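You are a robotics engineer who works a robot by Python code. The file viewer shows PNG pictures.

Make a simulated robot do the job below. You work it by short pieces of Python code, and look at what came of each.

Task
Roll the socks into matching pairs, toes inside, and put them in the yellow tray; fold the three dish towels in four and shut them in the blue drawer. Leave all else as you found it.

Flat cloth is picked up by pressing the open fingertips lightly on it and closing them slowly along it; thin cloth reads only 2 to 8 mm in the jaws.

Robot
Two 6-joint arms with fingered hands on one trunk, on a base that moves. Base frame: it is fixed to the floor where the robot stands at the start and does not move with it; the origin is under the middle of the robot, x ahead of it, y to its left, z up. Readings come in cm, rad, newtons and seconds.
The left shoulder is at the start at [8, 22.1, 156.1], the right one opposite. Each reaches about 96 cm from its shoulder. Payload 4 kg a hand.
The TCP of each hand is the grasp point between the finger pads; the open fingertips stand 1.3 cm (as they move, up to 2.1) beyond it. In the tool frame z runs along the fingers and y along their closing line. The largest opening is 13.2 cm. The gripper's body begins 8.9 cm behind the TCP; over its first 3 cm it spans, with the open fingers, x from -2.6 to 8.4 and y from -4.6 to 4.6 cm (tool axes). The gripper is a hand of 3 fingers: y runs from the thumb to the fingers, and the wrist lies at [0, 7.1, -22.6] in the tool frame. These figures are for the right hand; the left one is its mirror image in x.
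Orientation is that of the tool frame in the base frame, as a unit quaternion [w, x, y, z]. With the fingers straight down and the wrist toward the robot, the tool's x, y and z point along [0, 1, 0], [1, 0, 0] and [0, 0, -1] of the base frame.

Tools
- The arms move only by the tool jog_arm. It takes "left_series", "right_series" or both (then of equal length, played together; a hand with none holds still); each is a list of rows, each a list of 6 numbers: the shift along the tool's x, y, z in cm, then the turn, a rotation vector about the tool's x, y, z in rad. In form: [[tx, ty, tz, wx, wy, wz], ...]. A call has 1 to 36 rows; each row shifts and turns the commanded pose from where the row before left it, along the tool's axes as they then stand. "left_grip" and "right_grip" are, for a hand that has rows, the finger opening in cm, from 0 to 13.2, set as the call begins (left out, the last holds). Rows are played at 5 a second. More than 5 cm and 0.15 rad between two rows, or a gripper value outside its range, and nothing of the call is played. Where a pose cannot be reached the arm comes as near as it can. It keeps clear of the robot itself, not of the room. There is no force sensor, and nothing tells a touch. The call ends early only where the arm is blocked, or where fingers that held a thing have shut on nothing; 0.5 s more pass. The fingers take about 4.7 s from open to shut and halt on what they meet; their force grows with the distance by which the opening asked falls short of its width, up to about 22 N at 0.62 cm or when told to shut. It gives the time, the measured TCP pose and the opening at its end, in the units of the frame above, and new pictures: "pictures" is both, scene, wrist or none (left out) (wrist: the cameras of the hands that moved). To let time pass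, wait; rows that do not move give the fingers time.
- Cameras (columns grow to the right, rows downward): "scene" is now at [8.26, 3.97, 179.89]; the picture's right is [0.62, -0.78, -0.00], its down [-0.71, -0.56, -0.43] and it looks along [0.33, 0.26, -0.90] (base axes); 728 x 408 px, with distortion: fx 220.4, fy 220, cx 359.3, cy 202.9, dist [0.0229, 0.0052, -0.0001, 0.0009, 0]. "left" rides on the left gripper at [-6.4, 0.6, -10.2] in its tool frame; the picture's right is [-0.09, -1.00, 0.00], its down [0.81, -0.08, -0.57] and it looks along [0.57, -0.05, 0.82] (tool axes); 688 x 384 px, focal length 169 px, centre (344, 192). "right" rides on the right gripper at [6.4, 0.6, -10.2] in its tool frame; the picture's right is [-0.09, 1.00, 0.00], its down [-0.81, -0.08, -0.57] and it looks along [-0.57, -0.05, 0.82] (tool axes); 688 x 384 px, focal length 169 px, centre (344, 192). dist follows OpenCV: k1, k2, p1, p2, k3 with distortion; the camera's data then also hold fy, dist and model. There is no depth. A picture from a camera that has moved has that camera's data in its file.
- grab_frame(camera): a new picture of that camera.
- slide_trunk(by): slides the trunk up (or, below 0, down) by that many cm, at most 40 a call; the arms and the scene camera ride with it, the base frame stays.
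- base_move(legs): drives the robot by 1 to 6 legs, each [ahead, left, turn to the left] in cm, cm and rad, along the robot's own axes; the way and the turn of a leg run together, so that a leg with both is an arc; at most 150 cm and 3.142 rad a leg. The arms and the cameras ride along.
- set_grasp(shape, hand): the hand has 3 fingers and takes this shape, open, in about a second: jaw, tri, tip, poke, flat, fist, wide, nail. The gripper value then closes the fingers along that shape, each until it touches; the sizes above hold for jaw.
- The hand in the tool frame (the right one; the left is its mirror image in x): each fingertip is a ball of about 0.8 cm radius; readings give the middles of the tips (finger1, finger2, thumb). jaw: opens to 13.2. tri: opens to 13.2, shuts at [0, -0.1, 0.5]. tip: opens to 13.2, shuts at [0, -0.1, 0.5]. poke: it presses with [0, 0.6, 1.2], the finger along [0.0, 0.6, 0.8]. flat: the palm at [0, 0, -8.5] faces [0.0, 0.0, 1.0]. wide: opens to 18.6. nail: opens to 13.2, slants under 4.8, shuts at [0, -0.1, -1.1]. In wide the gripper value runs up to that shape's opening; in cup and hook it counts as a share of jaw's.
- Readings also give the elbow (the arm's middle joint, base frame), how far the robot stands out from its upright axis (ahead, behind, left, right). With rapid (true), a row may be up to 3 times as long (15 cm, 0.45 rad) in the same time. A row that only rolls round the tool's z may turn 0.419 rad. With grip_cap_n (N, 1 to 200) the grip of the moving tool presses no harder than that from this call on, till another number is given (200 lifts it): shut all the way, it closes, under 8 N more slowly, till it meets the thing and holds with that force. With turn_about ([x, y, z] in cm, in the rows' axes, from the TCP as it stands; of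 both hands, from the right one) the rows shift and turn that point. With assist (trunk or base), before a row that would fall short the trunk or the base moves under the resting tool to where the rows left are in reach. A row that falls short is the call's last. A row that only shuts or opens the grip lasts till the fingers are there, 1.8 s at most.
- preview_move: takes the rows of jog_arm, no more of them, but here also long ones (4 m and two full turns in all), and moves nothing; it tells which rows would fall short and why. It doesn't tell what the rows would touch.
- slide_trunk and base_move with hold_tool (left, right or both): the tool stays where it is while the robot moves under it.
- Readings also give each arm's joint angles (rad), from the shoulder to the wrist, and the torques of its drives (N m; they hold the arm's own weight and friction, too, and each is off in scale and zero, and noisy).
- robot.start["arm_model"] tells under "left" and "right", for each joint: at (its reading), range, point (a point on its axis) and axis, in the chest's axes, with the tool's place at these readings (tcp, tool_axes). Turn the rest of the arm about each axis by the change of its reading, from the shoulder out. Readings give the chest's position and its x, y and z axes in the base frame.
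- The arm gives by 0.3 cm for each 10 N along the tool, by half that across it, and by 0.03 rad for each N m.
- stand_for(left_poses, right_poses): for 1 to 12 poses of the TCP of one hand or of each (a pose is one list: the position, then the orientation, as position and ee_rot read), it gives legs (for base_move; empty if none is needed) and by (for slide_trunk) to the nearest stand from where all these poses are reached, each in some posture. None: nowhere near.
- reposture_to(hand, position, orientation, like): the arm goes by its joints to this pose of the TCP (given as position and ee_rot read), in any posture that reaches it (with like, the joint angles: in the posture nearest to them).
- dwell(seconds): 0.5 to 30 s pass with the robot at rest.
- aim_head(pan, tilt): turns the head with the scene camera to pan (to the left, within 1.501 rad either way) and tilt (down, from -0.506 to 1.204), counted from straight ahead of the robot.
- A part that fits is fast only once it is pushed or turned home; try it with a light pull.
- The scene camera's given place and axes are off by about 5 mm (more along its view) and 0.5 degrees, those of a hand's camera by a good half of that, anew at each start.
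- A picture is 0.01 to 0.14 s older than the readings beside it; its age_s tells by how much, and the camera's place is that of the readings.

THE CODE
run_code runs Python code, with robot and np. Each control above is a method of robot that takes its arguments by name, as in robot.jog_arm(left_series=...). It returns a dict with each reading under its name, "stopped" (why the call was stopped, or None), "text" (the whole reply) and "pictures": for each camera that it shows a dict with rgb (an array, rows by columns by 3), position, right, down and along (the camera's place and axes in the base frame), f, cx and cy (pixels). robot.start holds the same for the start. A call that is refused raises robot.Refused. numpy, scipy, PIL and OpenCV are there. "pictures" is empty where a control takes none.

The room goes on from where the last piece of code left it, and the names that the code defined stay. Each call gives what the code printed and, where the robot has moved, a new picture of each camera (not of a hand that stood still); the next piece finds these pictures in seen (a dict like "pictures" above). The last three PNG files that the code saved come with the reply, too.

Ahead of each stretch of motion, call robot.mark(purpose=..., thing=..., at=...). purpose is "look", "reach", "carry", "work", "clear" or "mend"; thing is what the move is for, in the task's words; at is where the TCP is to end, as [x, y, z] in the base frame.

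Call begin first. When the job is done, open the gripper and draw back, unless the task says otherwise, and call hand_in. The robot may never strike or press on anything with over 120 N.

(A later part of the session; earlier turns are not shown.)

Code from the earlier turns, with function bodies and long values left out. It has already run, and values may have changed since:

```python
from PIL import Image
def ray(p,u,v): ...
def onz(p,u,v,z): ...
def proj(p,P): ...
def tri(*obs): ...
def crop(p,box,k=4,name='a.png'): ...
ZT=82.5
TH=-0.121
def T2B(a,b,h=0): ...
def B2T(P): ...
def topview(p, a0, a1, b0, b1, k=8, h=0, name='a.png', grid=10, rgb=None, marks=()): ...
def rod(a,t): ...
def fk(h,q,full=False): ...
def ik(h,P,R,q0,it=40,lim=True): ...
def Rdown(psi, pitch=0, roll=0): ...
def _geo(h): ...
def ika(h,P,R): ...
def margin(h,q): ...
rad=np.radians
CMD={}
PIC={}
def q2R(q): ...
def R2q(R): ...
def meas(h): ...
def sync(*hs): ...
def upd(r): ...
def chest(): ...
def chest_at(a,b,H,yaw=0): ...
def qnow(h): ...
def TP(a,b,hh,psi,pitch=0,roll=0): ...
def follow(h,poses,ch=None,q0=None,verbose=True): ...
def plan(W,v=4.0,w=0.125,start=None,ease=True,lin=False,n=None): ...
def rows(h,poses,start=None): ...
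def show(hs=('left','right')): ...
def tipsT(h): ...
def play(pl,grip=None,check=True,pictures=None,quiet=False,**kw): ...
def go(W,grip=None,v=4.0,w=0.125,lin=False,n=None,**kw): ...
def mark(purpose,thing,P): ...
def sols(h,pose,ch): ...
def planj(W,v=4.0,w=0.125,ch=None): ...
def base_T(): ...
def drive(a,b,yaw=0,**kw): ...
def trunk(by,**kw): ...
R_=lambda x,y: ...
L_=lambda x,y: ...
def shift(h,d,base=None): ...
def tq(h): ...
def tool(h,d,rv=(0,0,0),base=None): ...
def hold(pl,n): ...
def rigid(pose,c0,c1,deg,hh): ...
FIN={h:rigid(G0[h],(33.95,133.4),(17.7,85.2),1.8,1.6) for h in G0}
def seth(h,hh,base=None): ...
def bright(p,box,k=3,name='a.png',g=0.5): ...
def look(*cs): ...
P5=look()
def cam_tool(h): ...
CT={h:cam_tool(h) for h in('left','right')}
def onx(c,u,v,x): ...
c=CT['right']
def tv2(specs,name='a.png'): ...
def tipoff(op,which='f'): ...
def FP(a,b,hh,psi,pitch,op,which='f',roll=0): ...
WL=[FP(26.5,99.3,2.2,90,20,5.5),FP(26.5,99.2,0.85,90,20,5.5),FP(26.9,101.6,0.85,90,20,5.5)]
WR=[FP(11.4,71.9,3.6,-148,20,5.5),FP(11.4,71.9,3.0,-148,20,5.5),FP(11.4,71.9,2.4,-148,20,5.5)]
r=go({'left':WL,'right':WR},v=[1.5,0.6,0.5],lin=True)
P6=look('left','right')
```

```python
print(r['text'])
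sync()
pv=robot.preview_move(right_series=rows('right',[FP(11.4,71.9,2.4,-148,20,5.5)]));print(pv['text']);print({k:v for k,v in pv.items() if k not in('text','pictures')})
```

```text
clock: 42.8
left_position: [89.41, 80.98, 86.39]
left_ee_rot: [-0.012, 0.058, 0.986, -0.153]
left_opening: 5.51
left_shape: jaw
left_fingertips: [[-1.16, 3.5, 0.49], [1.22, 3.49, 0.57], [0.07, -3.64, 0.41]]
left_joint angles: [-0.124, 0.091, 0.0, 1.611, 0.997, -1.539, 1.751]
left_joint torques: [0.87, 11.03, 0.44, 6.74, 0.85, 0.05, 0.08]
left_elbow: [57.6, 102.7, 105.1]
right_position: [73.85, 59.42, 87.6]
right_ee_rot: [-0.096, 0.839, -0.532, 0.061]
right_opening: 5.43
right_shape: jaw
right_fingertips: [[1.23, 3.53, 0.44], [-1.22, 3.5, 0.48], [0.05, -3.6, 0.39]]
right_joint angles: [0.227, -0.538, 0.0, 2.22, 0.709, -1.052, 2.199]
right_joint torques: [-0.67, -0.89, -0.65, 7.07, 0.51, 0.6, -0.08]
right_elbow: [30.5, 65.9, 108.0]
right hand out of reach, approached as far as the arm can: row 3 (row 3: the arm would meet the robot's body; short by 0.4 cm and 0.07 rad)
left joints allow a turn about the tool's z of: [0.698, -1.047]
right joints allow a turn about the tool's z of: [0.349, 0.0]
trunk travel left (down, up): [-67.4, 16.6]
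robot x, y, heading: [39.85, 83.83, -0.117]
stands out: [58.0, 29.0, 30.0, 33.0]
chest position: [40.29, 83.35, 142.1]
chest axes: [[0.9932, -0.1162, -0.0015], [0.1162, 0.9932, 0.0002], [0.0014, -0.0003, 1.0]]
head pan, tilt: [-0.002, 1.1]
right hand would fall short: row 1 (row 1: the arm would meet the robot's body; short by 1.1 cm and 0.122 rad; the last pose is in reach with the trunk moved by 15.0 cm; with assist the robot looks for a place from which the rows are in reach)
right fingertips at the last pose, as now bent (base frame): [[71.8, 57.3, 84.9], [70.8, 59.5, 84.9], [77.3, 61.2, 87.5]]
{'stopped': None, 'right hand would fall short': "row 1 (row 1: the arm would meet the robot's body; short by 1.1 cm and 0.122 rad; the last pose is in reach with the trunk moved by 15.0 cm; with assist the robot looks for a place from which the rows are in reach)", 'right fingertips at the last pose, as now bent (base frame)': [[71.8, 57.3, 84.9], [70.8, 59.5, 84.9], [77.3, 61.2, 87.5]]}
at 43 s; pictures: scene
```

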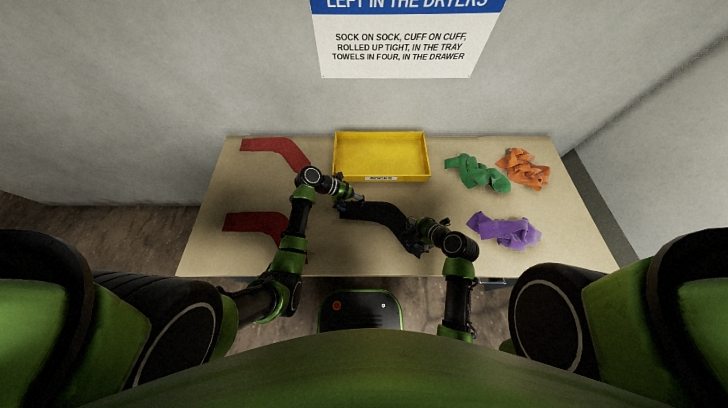

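```python
_play=play
def preview(pl):
    bad=False
    for h in pl:
        P=pl[h];idx=np.unique(np.linspace(0,len(P)-1,min(36,len(P))).round().astype(int))
        pv=robot.preview_move(**{h+'_series':rows(h,[P[i] for i in idx])})
        if 'fall short' in pv['text']: print(pv['text'].split('\n')[0]);bad=True
    return not bad
def play(pl,grip=None,**kw):
    if not preview(pl):
        for h in pl:follow(h,pl[h])
        raise RuntimeError('preview says short')
    r=_play(pl,grip,**kw)
    for l in r['text'].split('\n'):
        if 'out of reach' in l or 'blocked' in l or 'short' in l:
            print('!!',l);sync(*pl);raise RuntimeError('fell short')
    return r
r=go({'left':WL[1:]},v=[0.6,0.5],lin=True)
print(tq('left'))
P6=look('left','right')
tv2([(P6['left'],(18,36,88,106),36,0,.5),(P6['right'],(4,22,63,81),36,0,.5)])
```

```text
left T [26.85 98.46  2.59] err [-0.05  0.01  0.04] rot 0.006 open 5.51 tips h [0.93 0.85 3.45]
[ 1.03 10.99  6.9   0.7  -0.08  0.11]
at 45 s; pictures: scene, left, a.png
```

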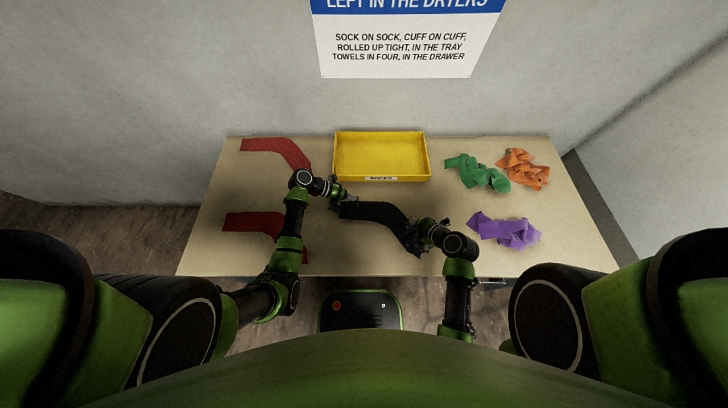

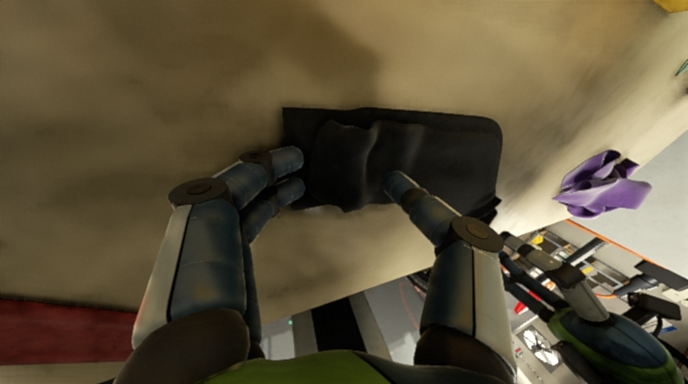

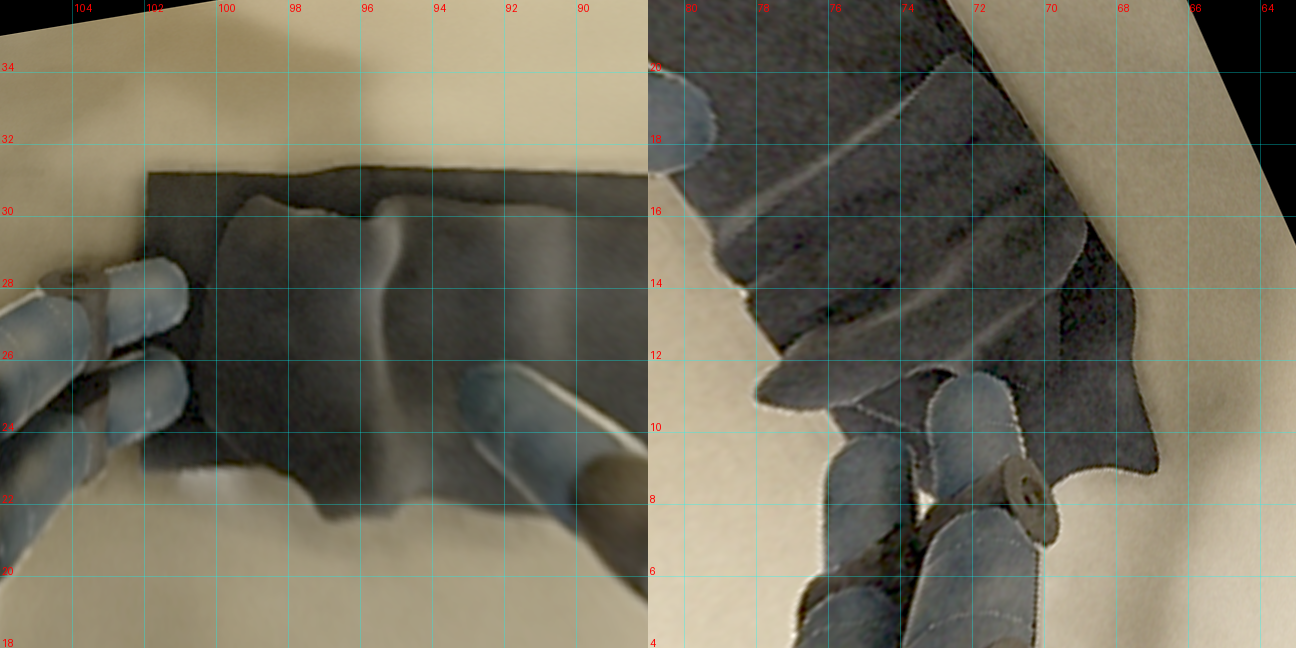

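```python
def avg(c,n=8):
    ps=[robot.grab_frame(camera=c)['pictures'][c] for _ in range(n)]
    p=dict(ps[-1]);p['rgb']=np.mean([q['rgb'].astype(float) for q in ps],0);p['rgbf']=p['rgb'];p['rgb']=p['rgb'].round().astype(np.uint8);return p
def dark(p,box,k=6,name='a.png',mx=70):
    im=(255*np.clip(p.get('rgbf',p['rgb'])/mx,0,1)**0.8).astype(np.uint8);crop({'rgb':im},box,k,name)
pa=avg('left');dark(pa,(270,95,450,225),6,'a.png',60)
pb=avg('right');dark(pb,(280,85,470,215),6,'b.png',50)
```

```text
at 45 s; pictures: a.png, b.png
```

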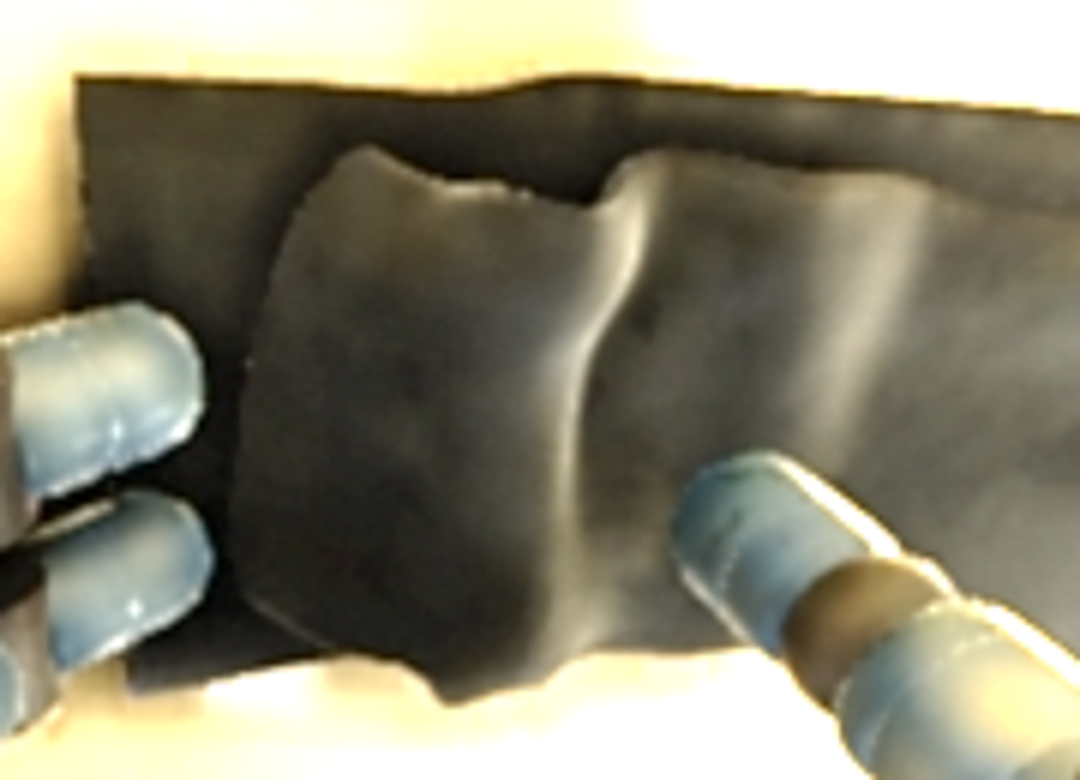

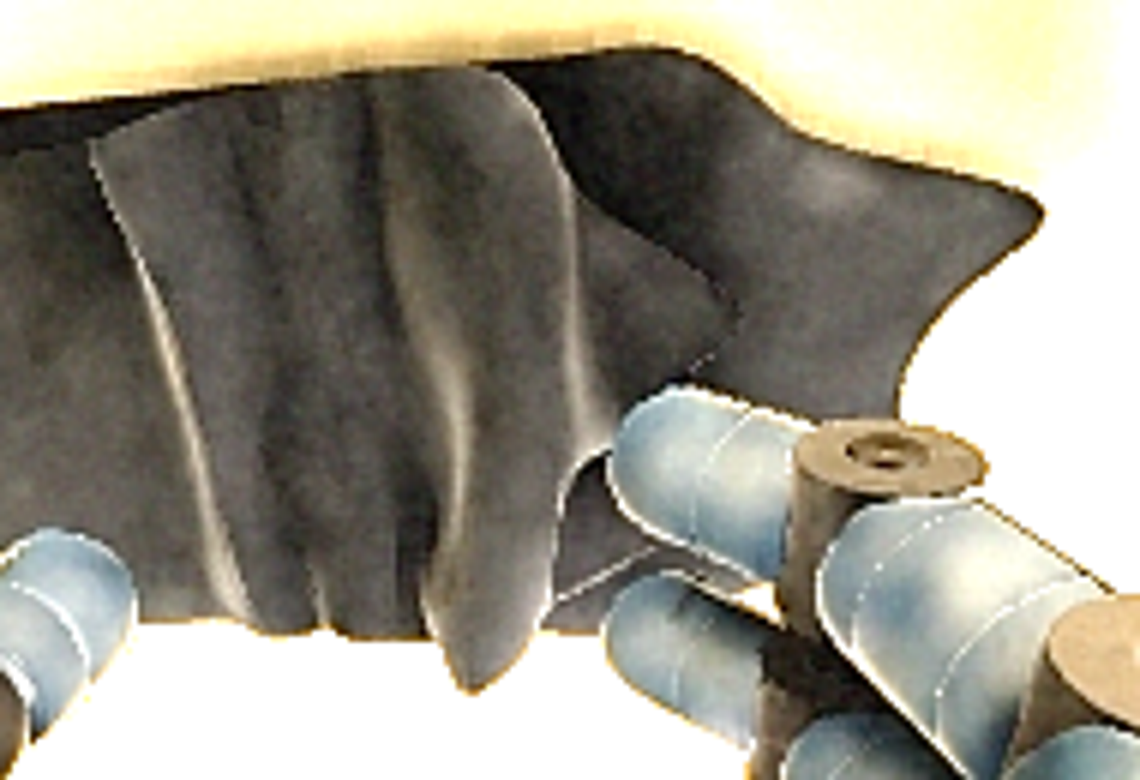

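```python
WL=[FP(26.7,101.2,2.2,90,20,5.5),FP(26.5,99.0,2.2,90,20,5.5),FP(26.5,98.9,0.6,90,20,5.5),FP(26.9,101.0,0.6,90,20,5.5)]
r=go({'left':WL},v=[1.2,1.2,0.6,0.5],lin=True)
print(tq('left'))
pa=avg('left',4);dark(pa,(250,95,450,225),6,'a.png',60)
tv2([(pa,(18,36,88,106),36,0,.5)],'b.png')
```

```text
left T [26.83 97.82  2.39] err [-0.08 -0.03  0.09] rot 0.006 open 5.54 tips h [0.65 0.66 3.25]
[ 1.03 10.5   6.21  0.55 -0.1   0.11]
at 48 s; pictures: scene, left, a.png, b.png
```

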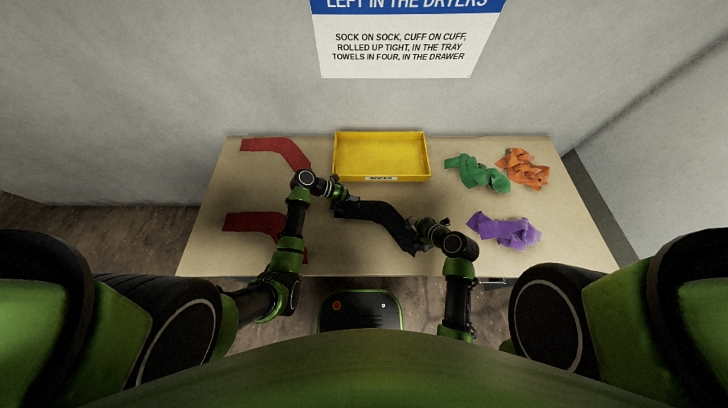

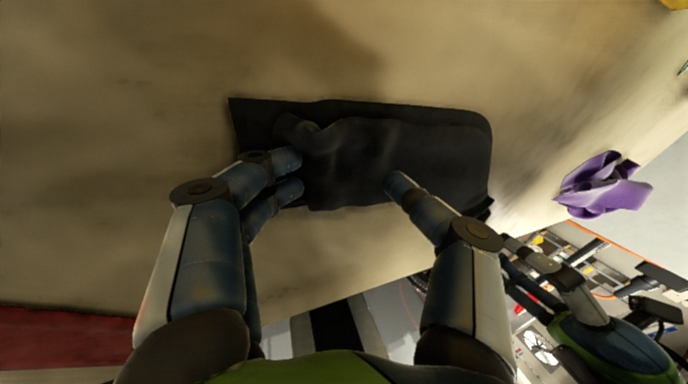

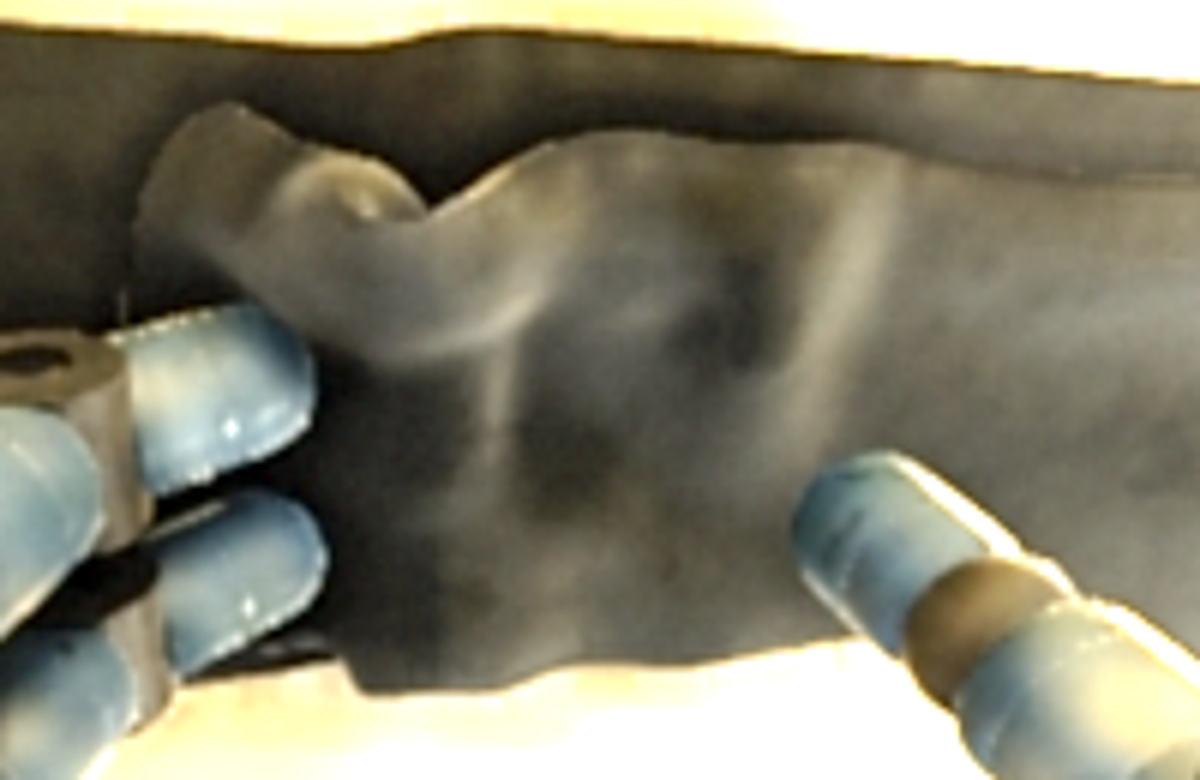

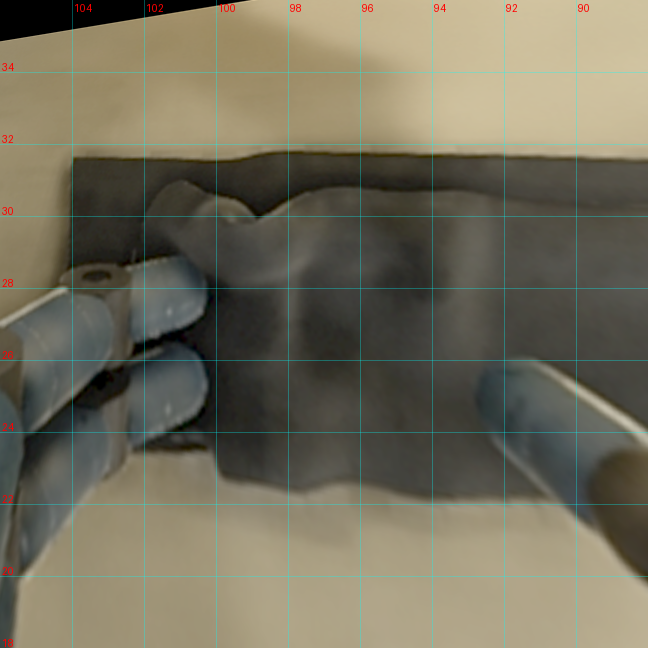

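```python
mark('clear','black socks',T2B(33,114,12))
go({'left':[shift('left',[0,0.3,2.5]),TP(33,114,12,105,15)],'right':[shift('right',[0.3,0.2,1.0]),shift('right',[6,4,1.5])]},v=[1.5,3.5])
mark('reach','black socks',T2B(10,72,1.5))
drive(-32,91)
P7=look()
tv2([(P7['right'],(0,36,62,98),24,0,.5)],'a.png')
for pit in(48,20,-48):
    print(pit,preview({'right':[TP(11,72,2,-148,pit)]}))
```

```text
left T [ 32.95 113.92  12.02] err [-0.06 -0.07  0.02] rot 0.008 open 5.54 tips h [10.6  10.59 12.59]
right T [19.76 77.22  6.57] err [-0.05  0.   -0.03] rot 0.003 open 5.43 tips h [5.34 5.31 7.  ]
base [-31.38  90.7    0.  ]
right hand would fall short: row 1 (row 1: the arm would meet the robot's body; short by 2.5 cm and 0.297 rad; the last pose is in reach with the trunk moved by 10.0 cm; with assist the robot looks for a place from which the rows are in reach)
48 False
20 True
-48 True
at 53 s; pictures: scene, right, left, a.png
```

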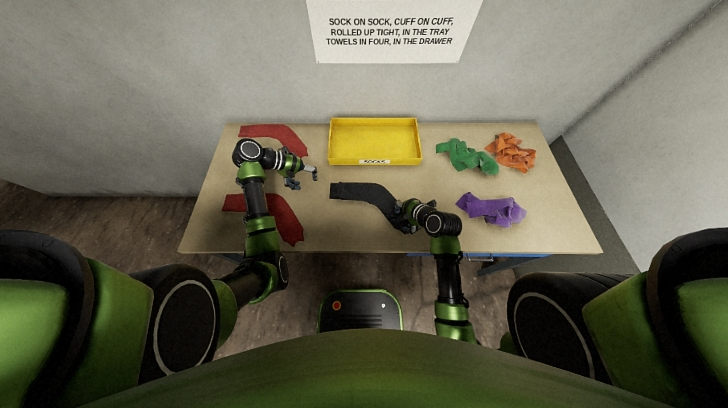

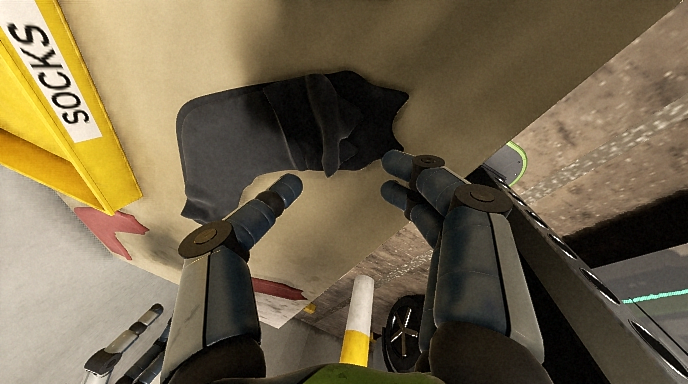

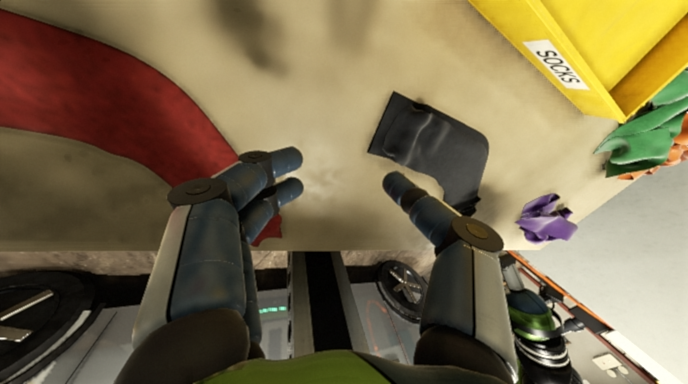

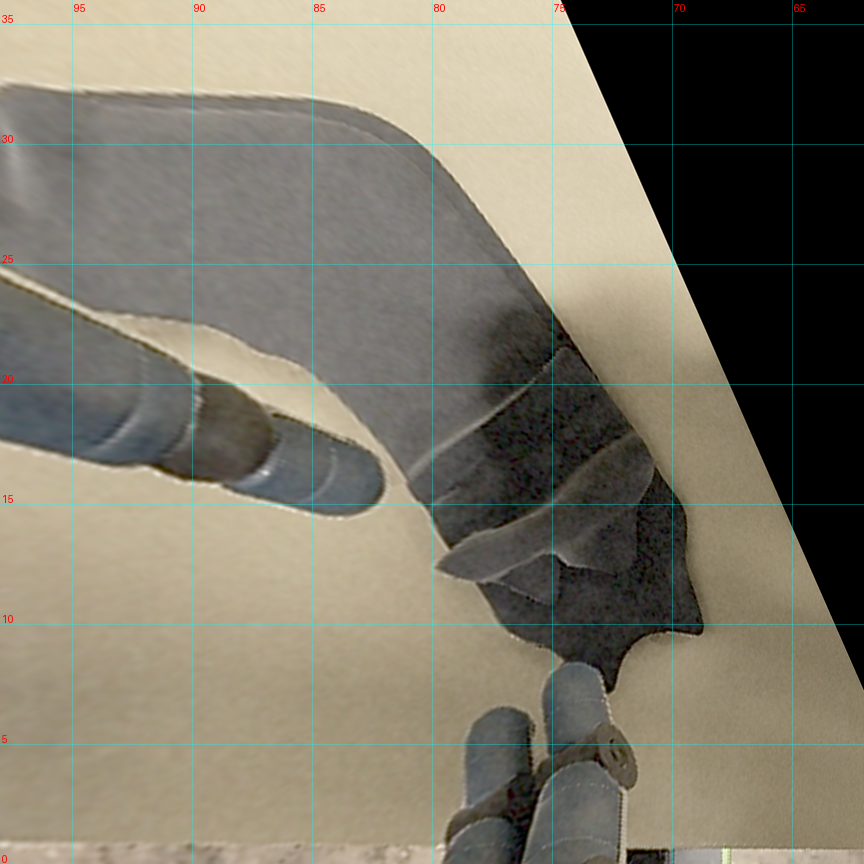

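```python
s0=np.array([8.5,70.7]);dang=35.5;dv=np.array([np.cos(rad(dang)),np.sin(rad(dang))]);psiF=dang-180
def SF(s,lat=0): return s0+s*dv+lat*np.array([-dv[1],dv[0]])
mark('reach','black socks',T2B(*SF(5.7),1.2))
p1=FP(*SF(9.3),0.75,psiF,2,5.5,'t')
r=go({'right':[shift('right',[0,0,2.5],p1),p1]},v=[2,0.8])
print(tq('right'))
mark('work','black socks',T2B(*SF(8.3),1.2))
p2=FP(*SF(9.3),0.75,psiF,5,0.8,'t')
pl=plan({'right':[p2]},n=9,ease=False)
r=play(hold(pl,3),grip={'right':0});print(tq('right'))
pb=avg('right',4);dark(pb,(240,85,470,245),5,'a.png',70)
```

```text
right T [13.07 73.98  1.23] err [-0.04 -0.    0.18] rot 0.003 open 5.46 tips h [0.66 0.62 0.97]
[-1.76  3.98  6.04  0.16  0.57 -0.02]
right T [14.91 75.29  1.29] err [-0.1  -0.04  0.22] rot 0.005 open 0.0 tips h [0.59 0.53 0.79]
[-1.35  4.76  5.72  0.11  0.51 -0.03]
at 59 s; pictures: scene, right, a.png
```

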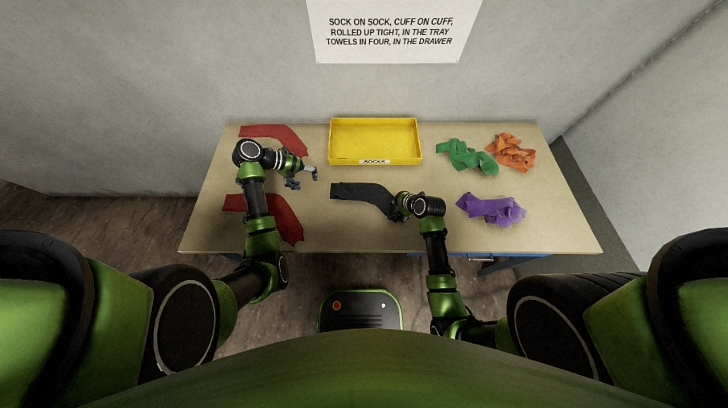

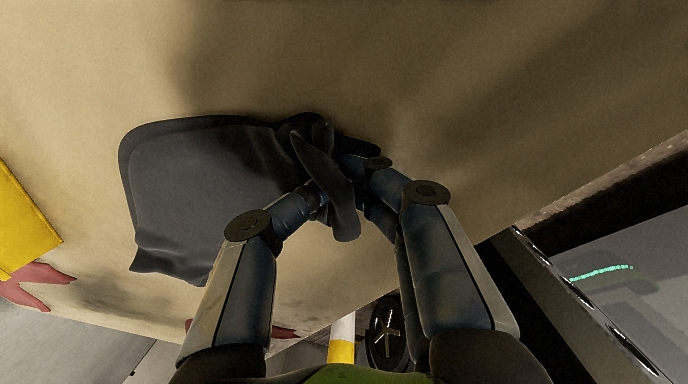

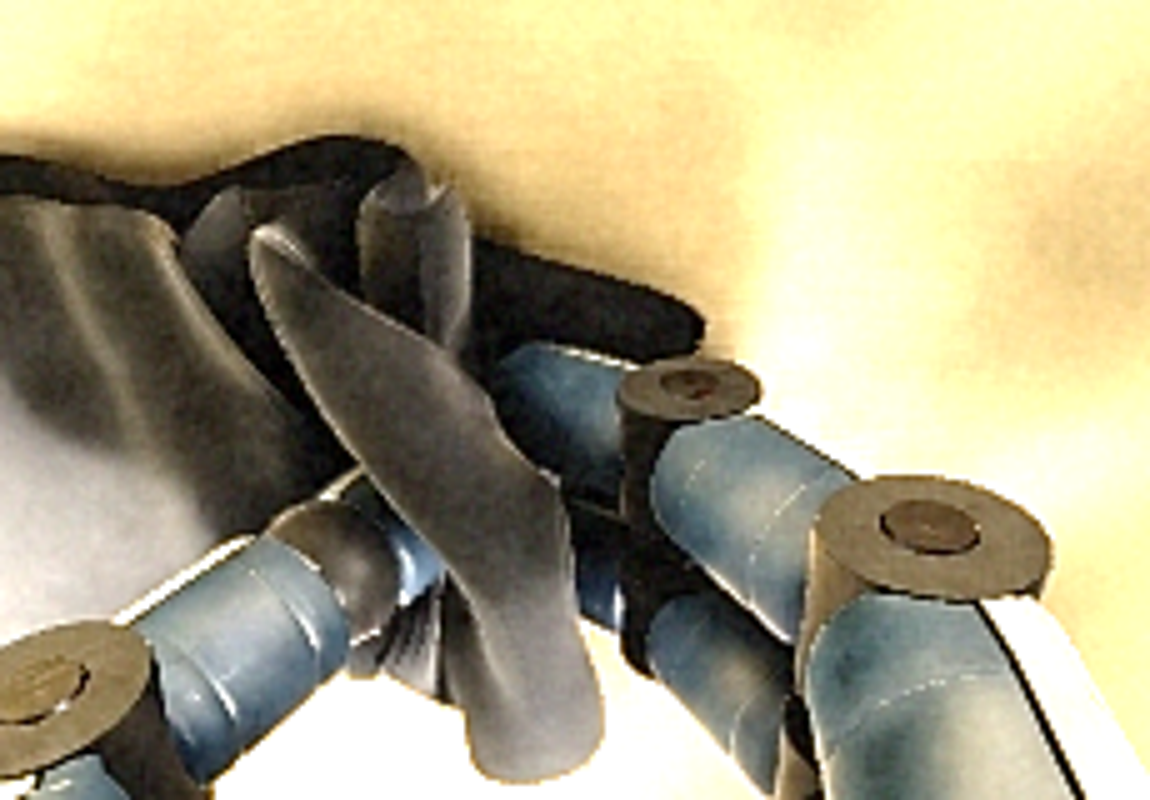

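```python
mark('work','black socks',T2B(*SF(11.5),2.3))
r=go({'right':[FP(*SF(9.3),2.4,psiF,-12,0,'t'),FP(*SF(10.6),3.0,psiF,-40,0,'t'),FP(*SF(11.6),1.7,psiF,-52,0,'t')]},v=1.0)
print(tq('right'))
pb=avg('right',4);dark(pb,(220,70,490,260),4,'a.png',80)
pa=avg('left',4);dark(pa,(420,120,560,240),8,'b.png',90)
```

```text
right T [17.69 77.34  2.67] err [-0.08  0.03  0.01] rot 0.003 open 0.0 tips h [2.83 2.64 1.9 ]
[-1.36 16.77  5.55 -0.09  0.04 -0.11]
at 62 s; pictures: scene, right, a.png, b.png
```

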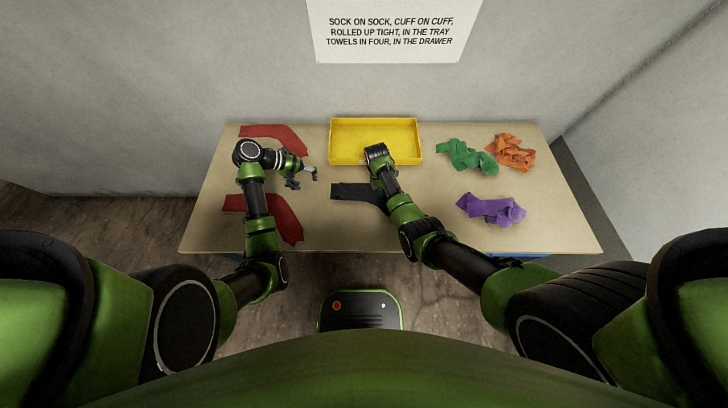

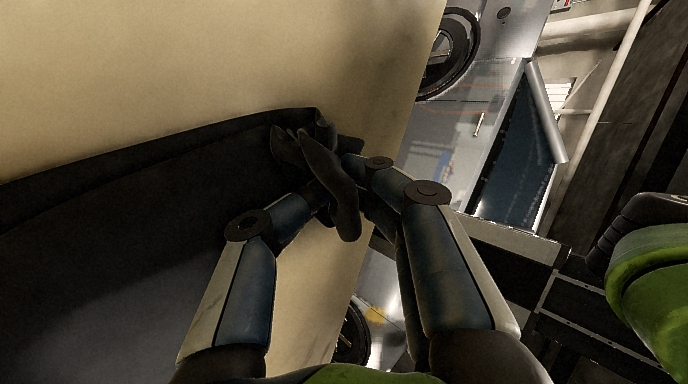

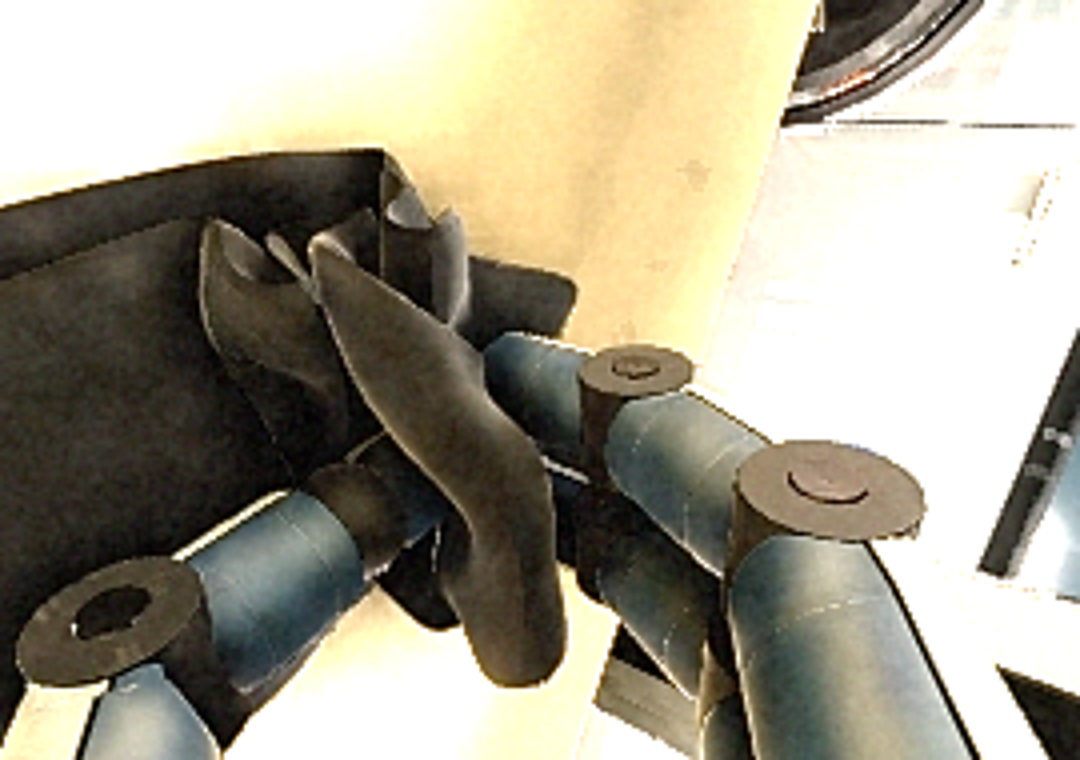

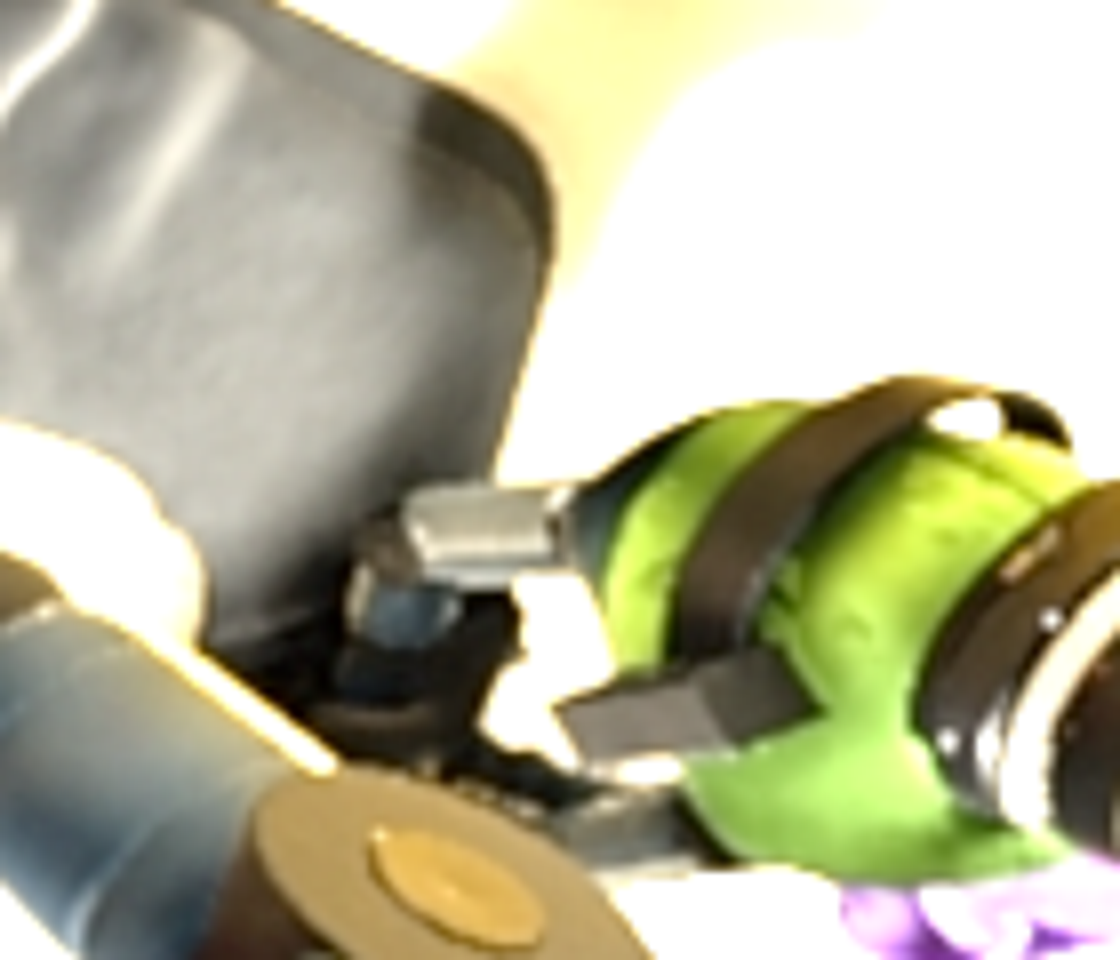

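```python
pl=plan({'right':[FP(*SF(11.8),1.7,psiF,-52,2.5,'t')]},n=6,ease=False)
play(pl,grip={'right':2.8},quiet=True)
r=go({'right':[FP(*SF(15.5),1.9,psiF,-50,2.8,'t'),FP(*SF(17),4.5,psiF,-35,2.8,'t'),TP(*SF(12),6.5,psiF,10)]},v=[1.2,1.5,2])
pb=avg('right',4);dark(pb,(220,50,490,240),4,'a.png',80)
tv2([(pb,(4,30,64,90),30,1,.5)],'b.png')
```

```text
right T [18.25 77.67  6.59] err [-0.02  0.    0.09] rot 0.003 open 2.94 tips h [5.72 5.67 6.58]
at 67 s; pictures: scene, right, a.png, b.png
```

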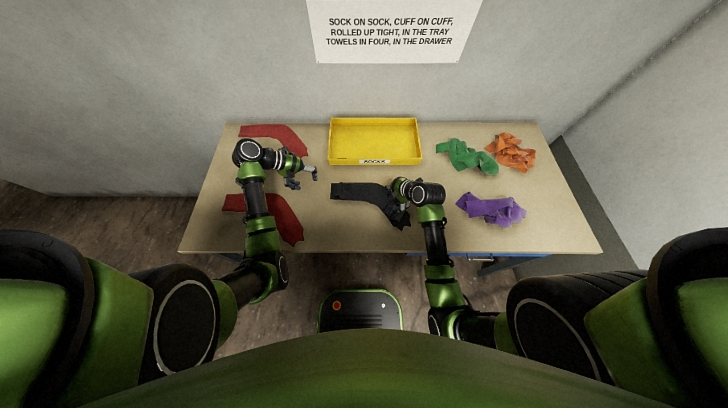

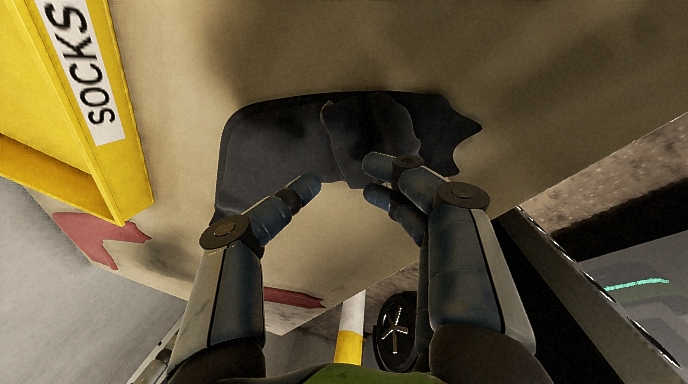

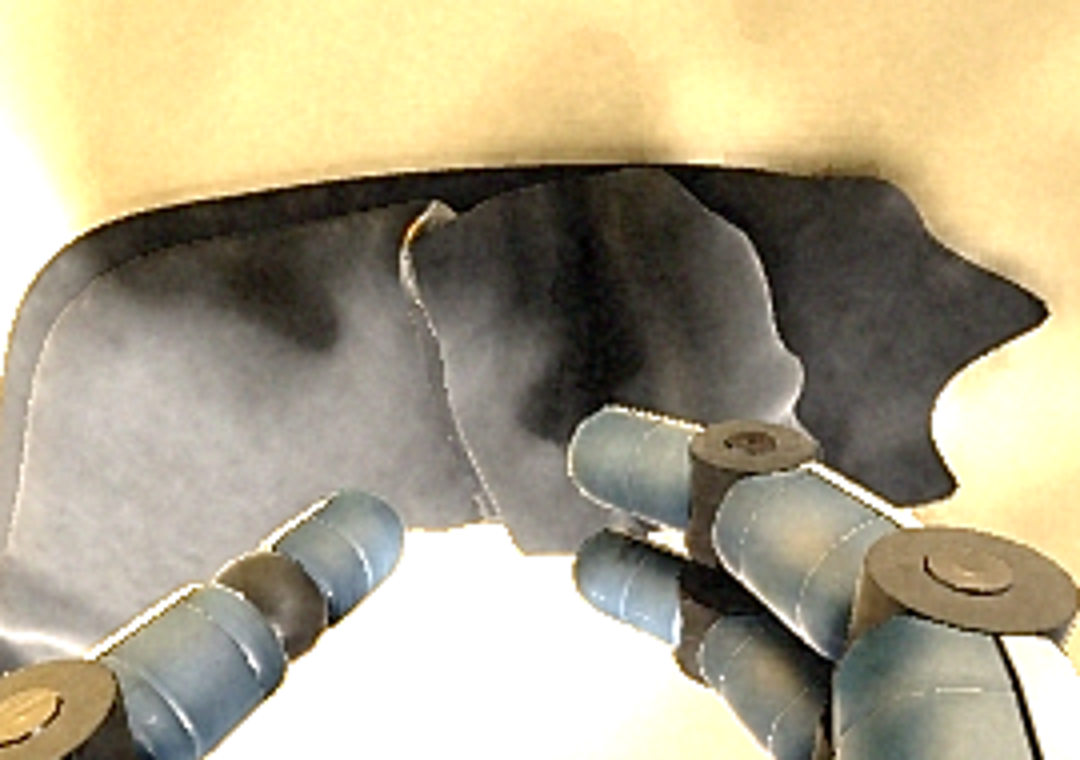

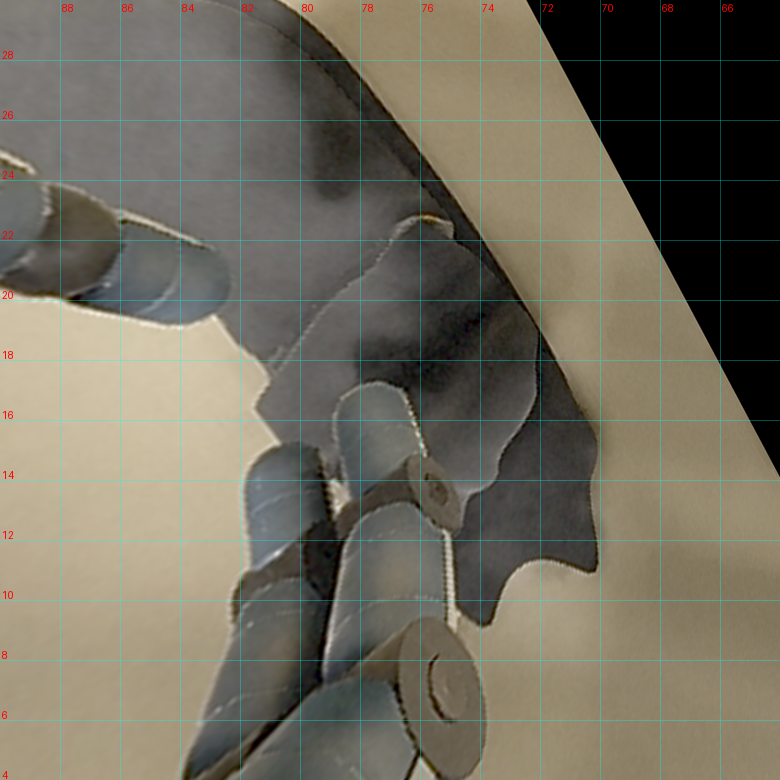

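```python
def toS(P):
    p=B2T(P)[:2]-s0;return np.array([p@dv,p@np.array([-dv[1],dv[0]])])
for nm,u,v,hh in[('tipR',220+1047/4,50+312/4,-.1),('tipL',220+955/4,50+490/4,-.1),('topend',220+803/4,50+380/4,.5),('pleat',220+440/4,50+380/4,.8),('edgeL',220+520/4,50+552/4,.6),('edgeR',220+655/4,50+168/4,.6)]:print(nm,toS(onz(pb,u,v,ZT+hh)))
mark('mend','black socks',T2B(*SF(7.7),1.4))
p1=TP(*SF(7.7),1.42,psiF,2)
go({'right':[shift('right',[0,0,1.8],p1),p1]},v=[2,0.8],grip={'right':3.6})
print(tq('right'))
r=play(hold({'right':[CMD['right']]},8),grip={'right':0})
pb=avg('right',4);dark(pb,(220,50,490,240),4,'a.png',80)
```

```text
tipR [ 1.11 -1.55]
tipL [1.72 2.75]
topend [ 5.9  -0.42]
pleat [14.38 -0.77]
edgeL [12.79  4.44]
edgeR [ 9.39 -4.9 ]
right T [14.68 75.14  1.48] err [-0.09 -0.02  0.06] rot 0.003 open 3.59 tips h [0.85 0.89 1.27]
[-0.44  6.27  6.65  0.35  0.64 -0.1 ]
right T [14.69 75.12  1.5 ] err [-0.08 -0.04  0.08] rot 0.003 open 0.0 tips h [0.88 0.93 1.05]
at 73 s; pictures: scene, right, a.png
```

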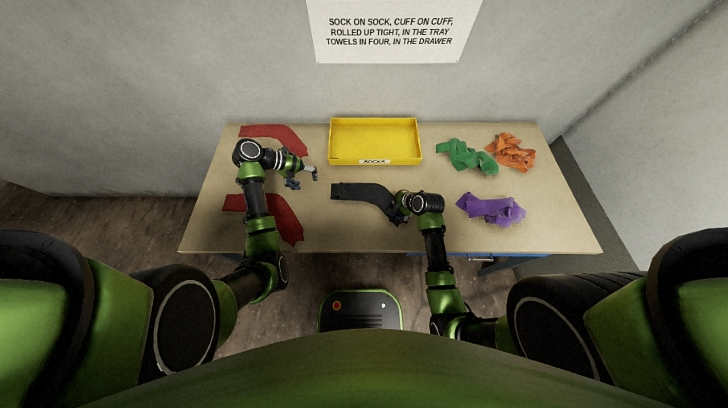

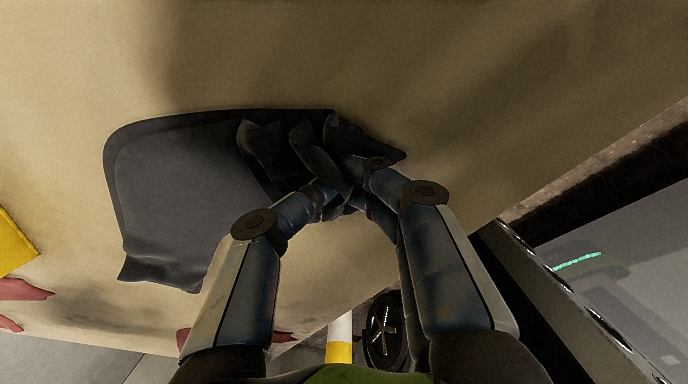

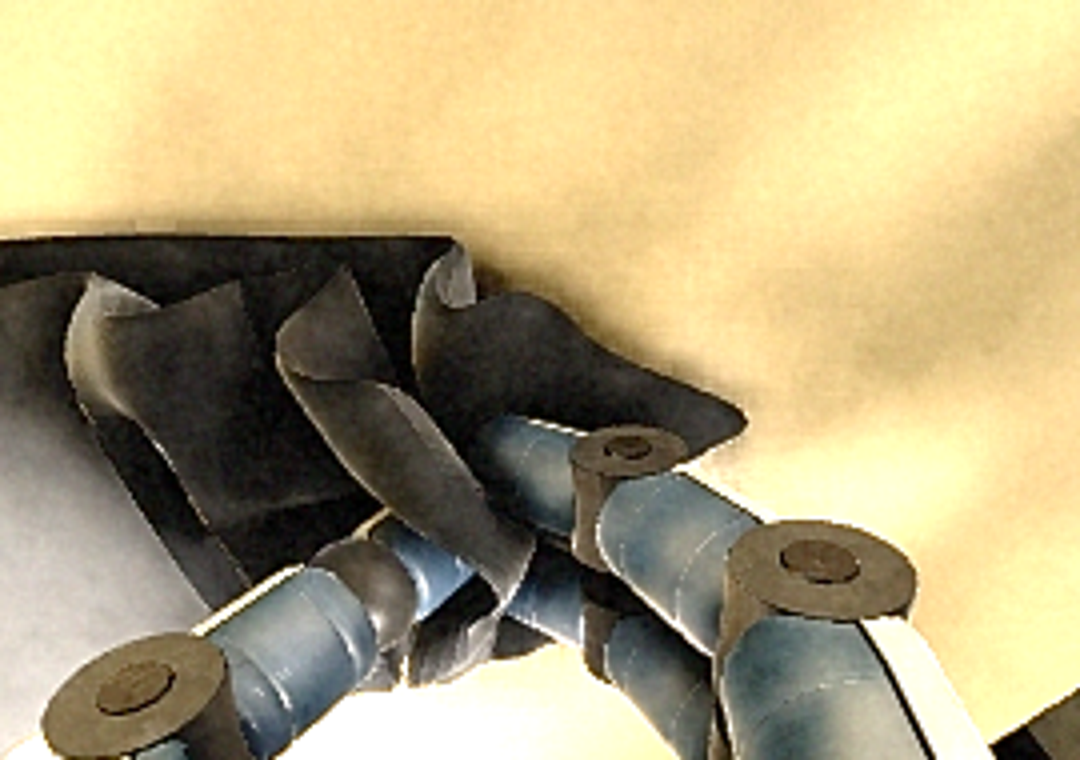

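```python
show(['right'])
r=go({'right':[TP(*SF(7.4),3.4,psiF,2),TP(*SF(5.7),4.2,psiF,2)]},v=0.8)
pb=avg('right',4);dark(pb,(220,50,490,240),4,'a.png',80)
```

```text
right T [14.69 75.12  1.5 ] err [-0.08 -0.04  0.08] rot 0.003 open 0.0 tips h [0.88 0.93 1.05]
right T [13.09 74.01  4.21] err [-0.05  0.01  0.01] rot 0.003 open 0.0 tips h [3.59 3.64 3.76]
at 75 s; pictures: scene, right, a.png
```

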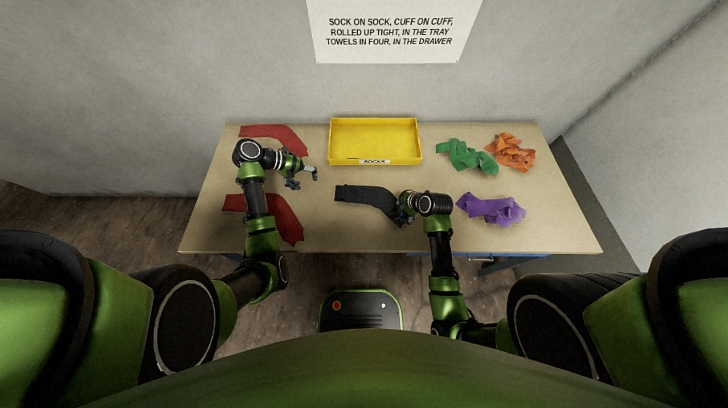

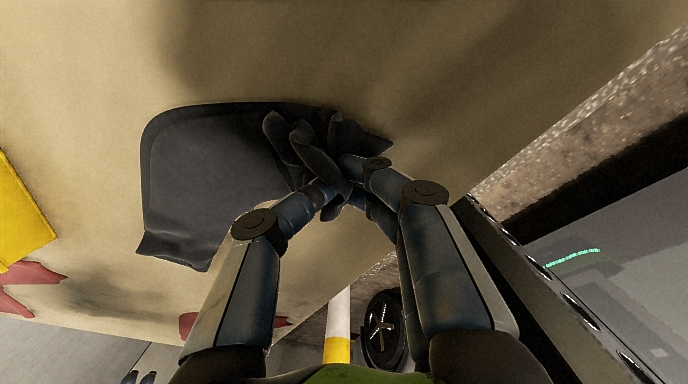

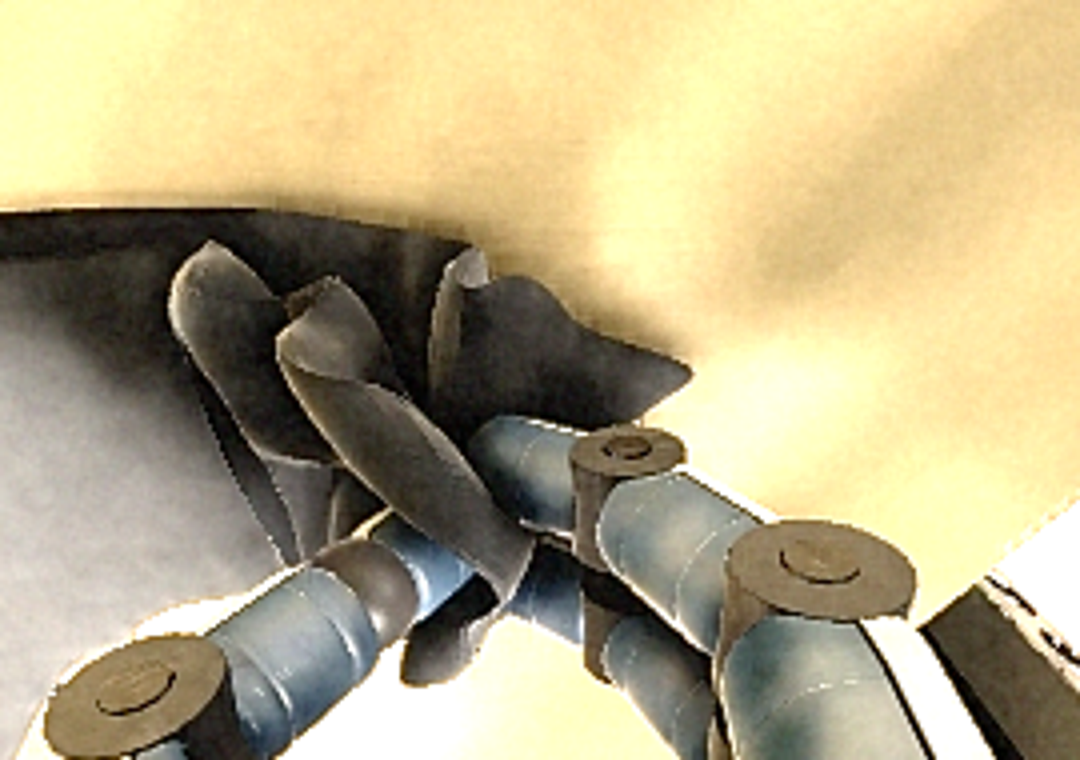

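```python
mark('mend','black socks',T2B(*SF(18),1.2))
pin=FP(*SF(18,0),0.72,115,22,2.5)
r=go({'left':[shift('left',[1,3,4],pin),pin],'right':[TP(*SF(5.4),2.2,psiF,2),TP(*SF(5.0),1.9,psiF,2)]},v=[3.5,1.0],grip={'left':2.5})
print(tq('left'))
pl=plan({'right':[TP(*SF(5.0),2.0,psiF,2),TP(*SF(6),5,psiF,14)]},v=[0.02,1.0],lin=True)
r=play(pl,grip={'right':4.5})
pb=avg('right',4);dark(pb,(220,50,490,240),4,'a.png',80)
pa=avg('left',4);dark(pa,(280,80,550,270),4,'b.png',80)
```

```text
left T [23.81 79.59  2.03] err [-0.06 -0.03  0.07] rot 0.003 open 2.44 tips h [0.77 0.81 2.47]
right T [12.51 73.57  1.96] err [-0.06 -0.03  0.06] rot 0.003 open 0.0 tips h [1.34 1.39 1.51]
[ 0.28 13.1   6.9   0.4   0.23  0.15]
right T [13.31 74.16  5.12] err [-0.08 -0.02  0.12] rot 0.007 open 4.47 tips h [3.86 3.78 5.51]
at 83 s; pictures: scene, right, left, a.png, b.png
```

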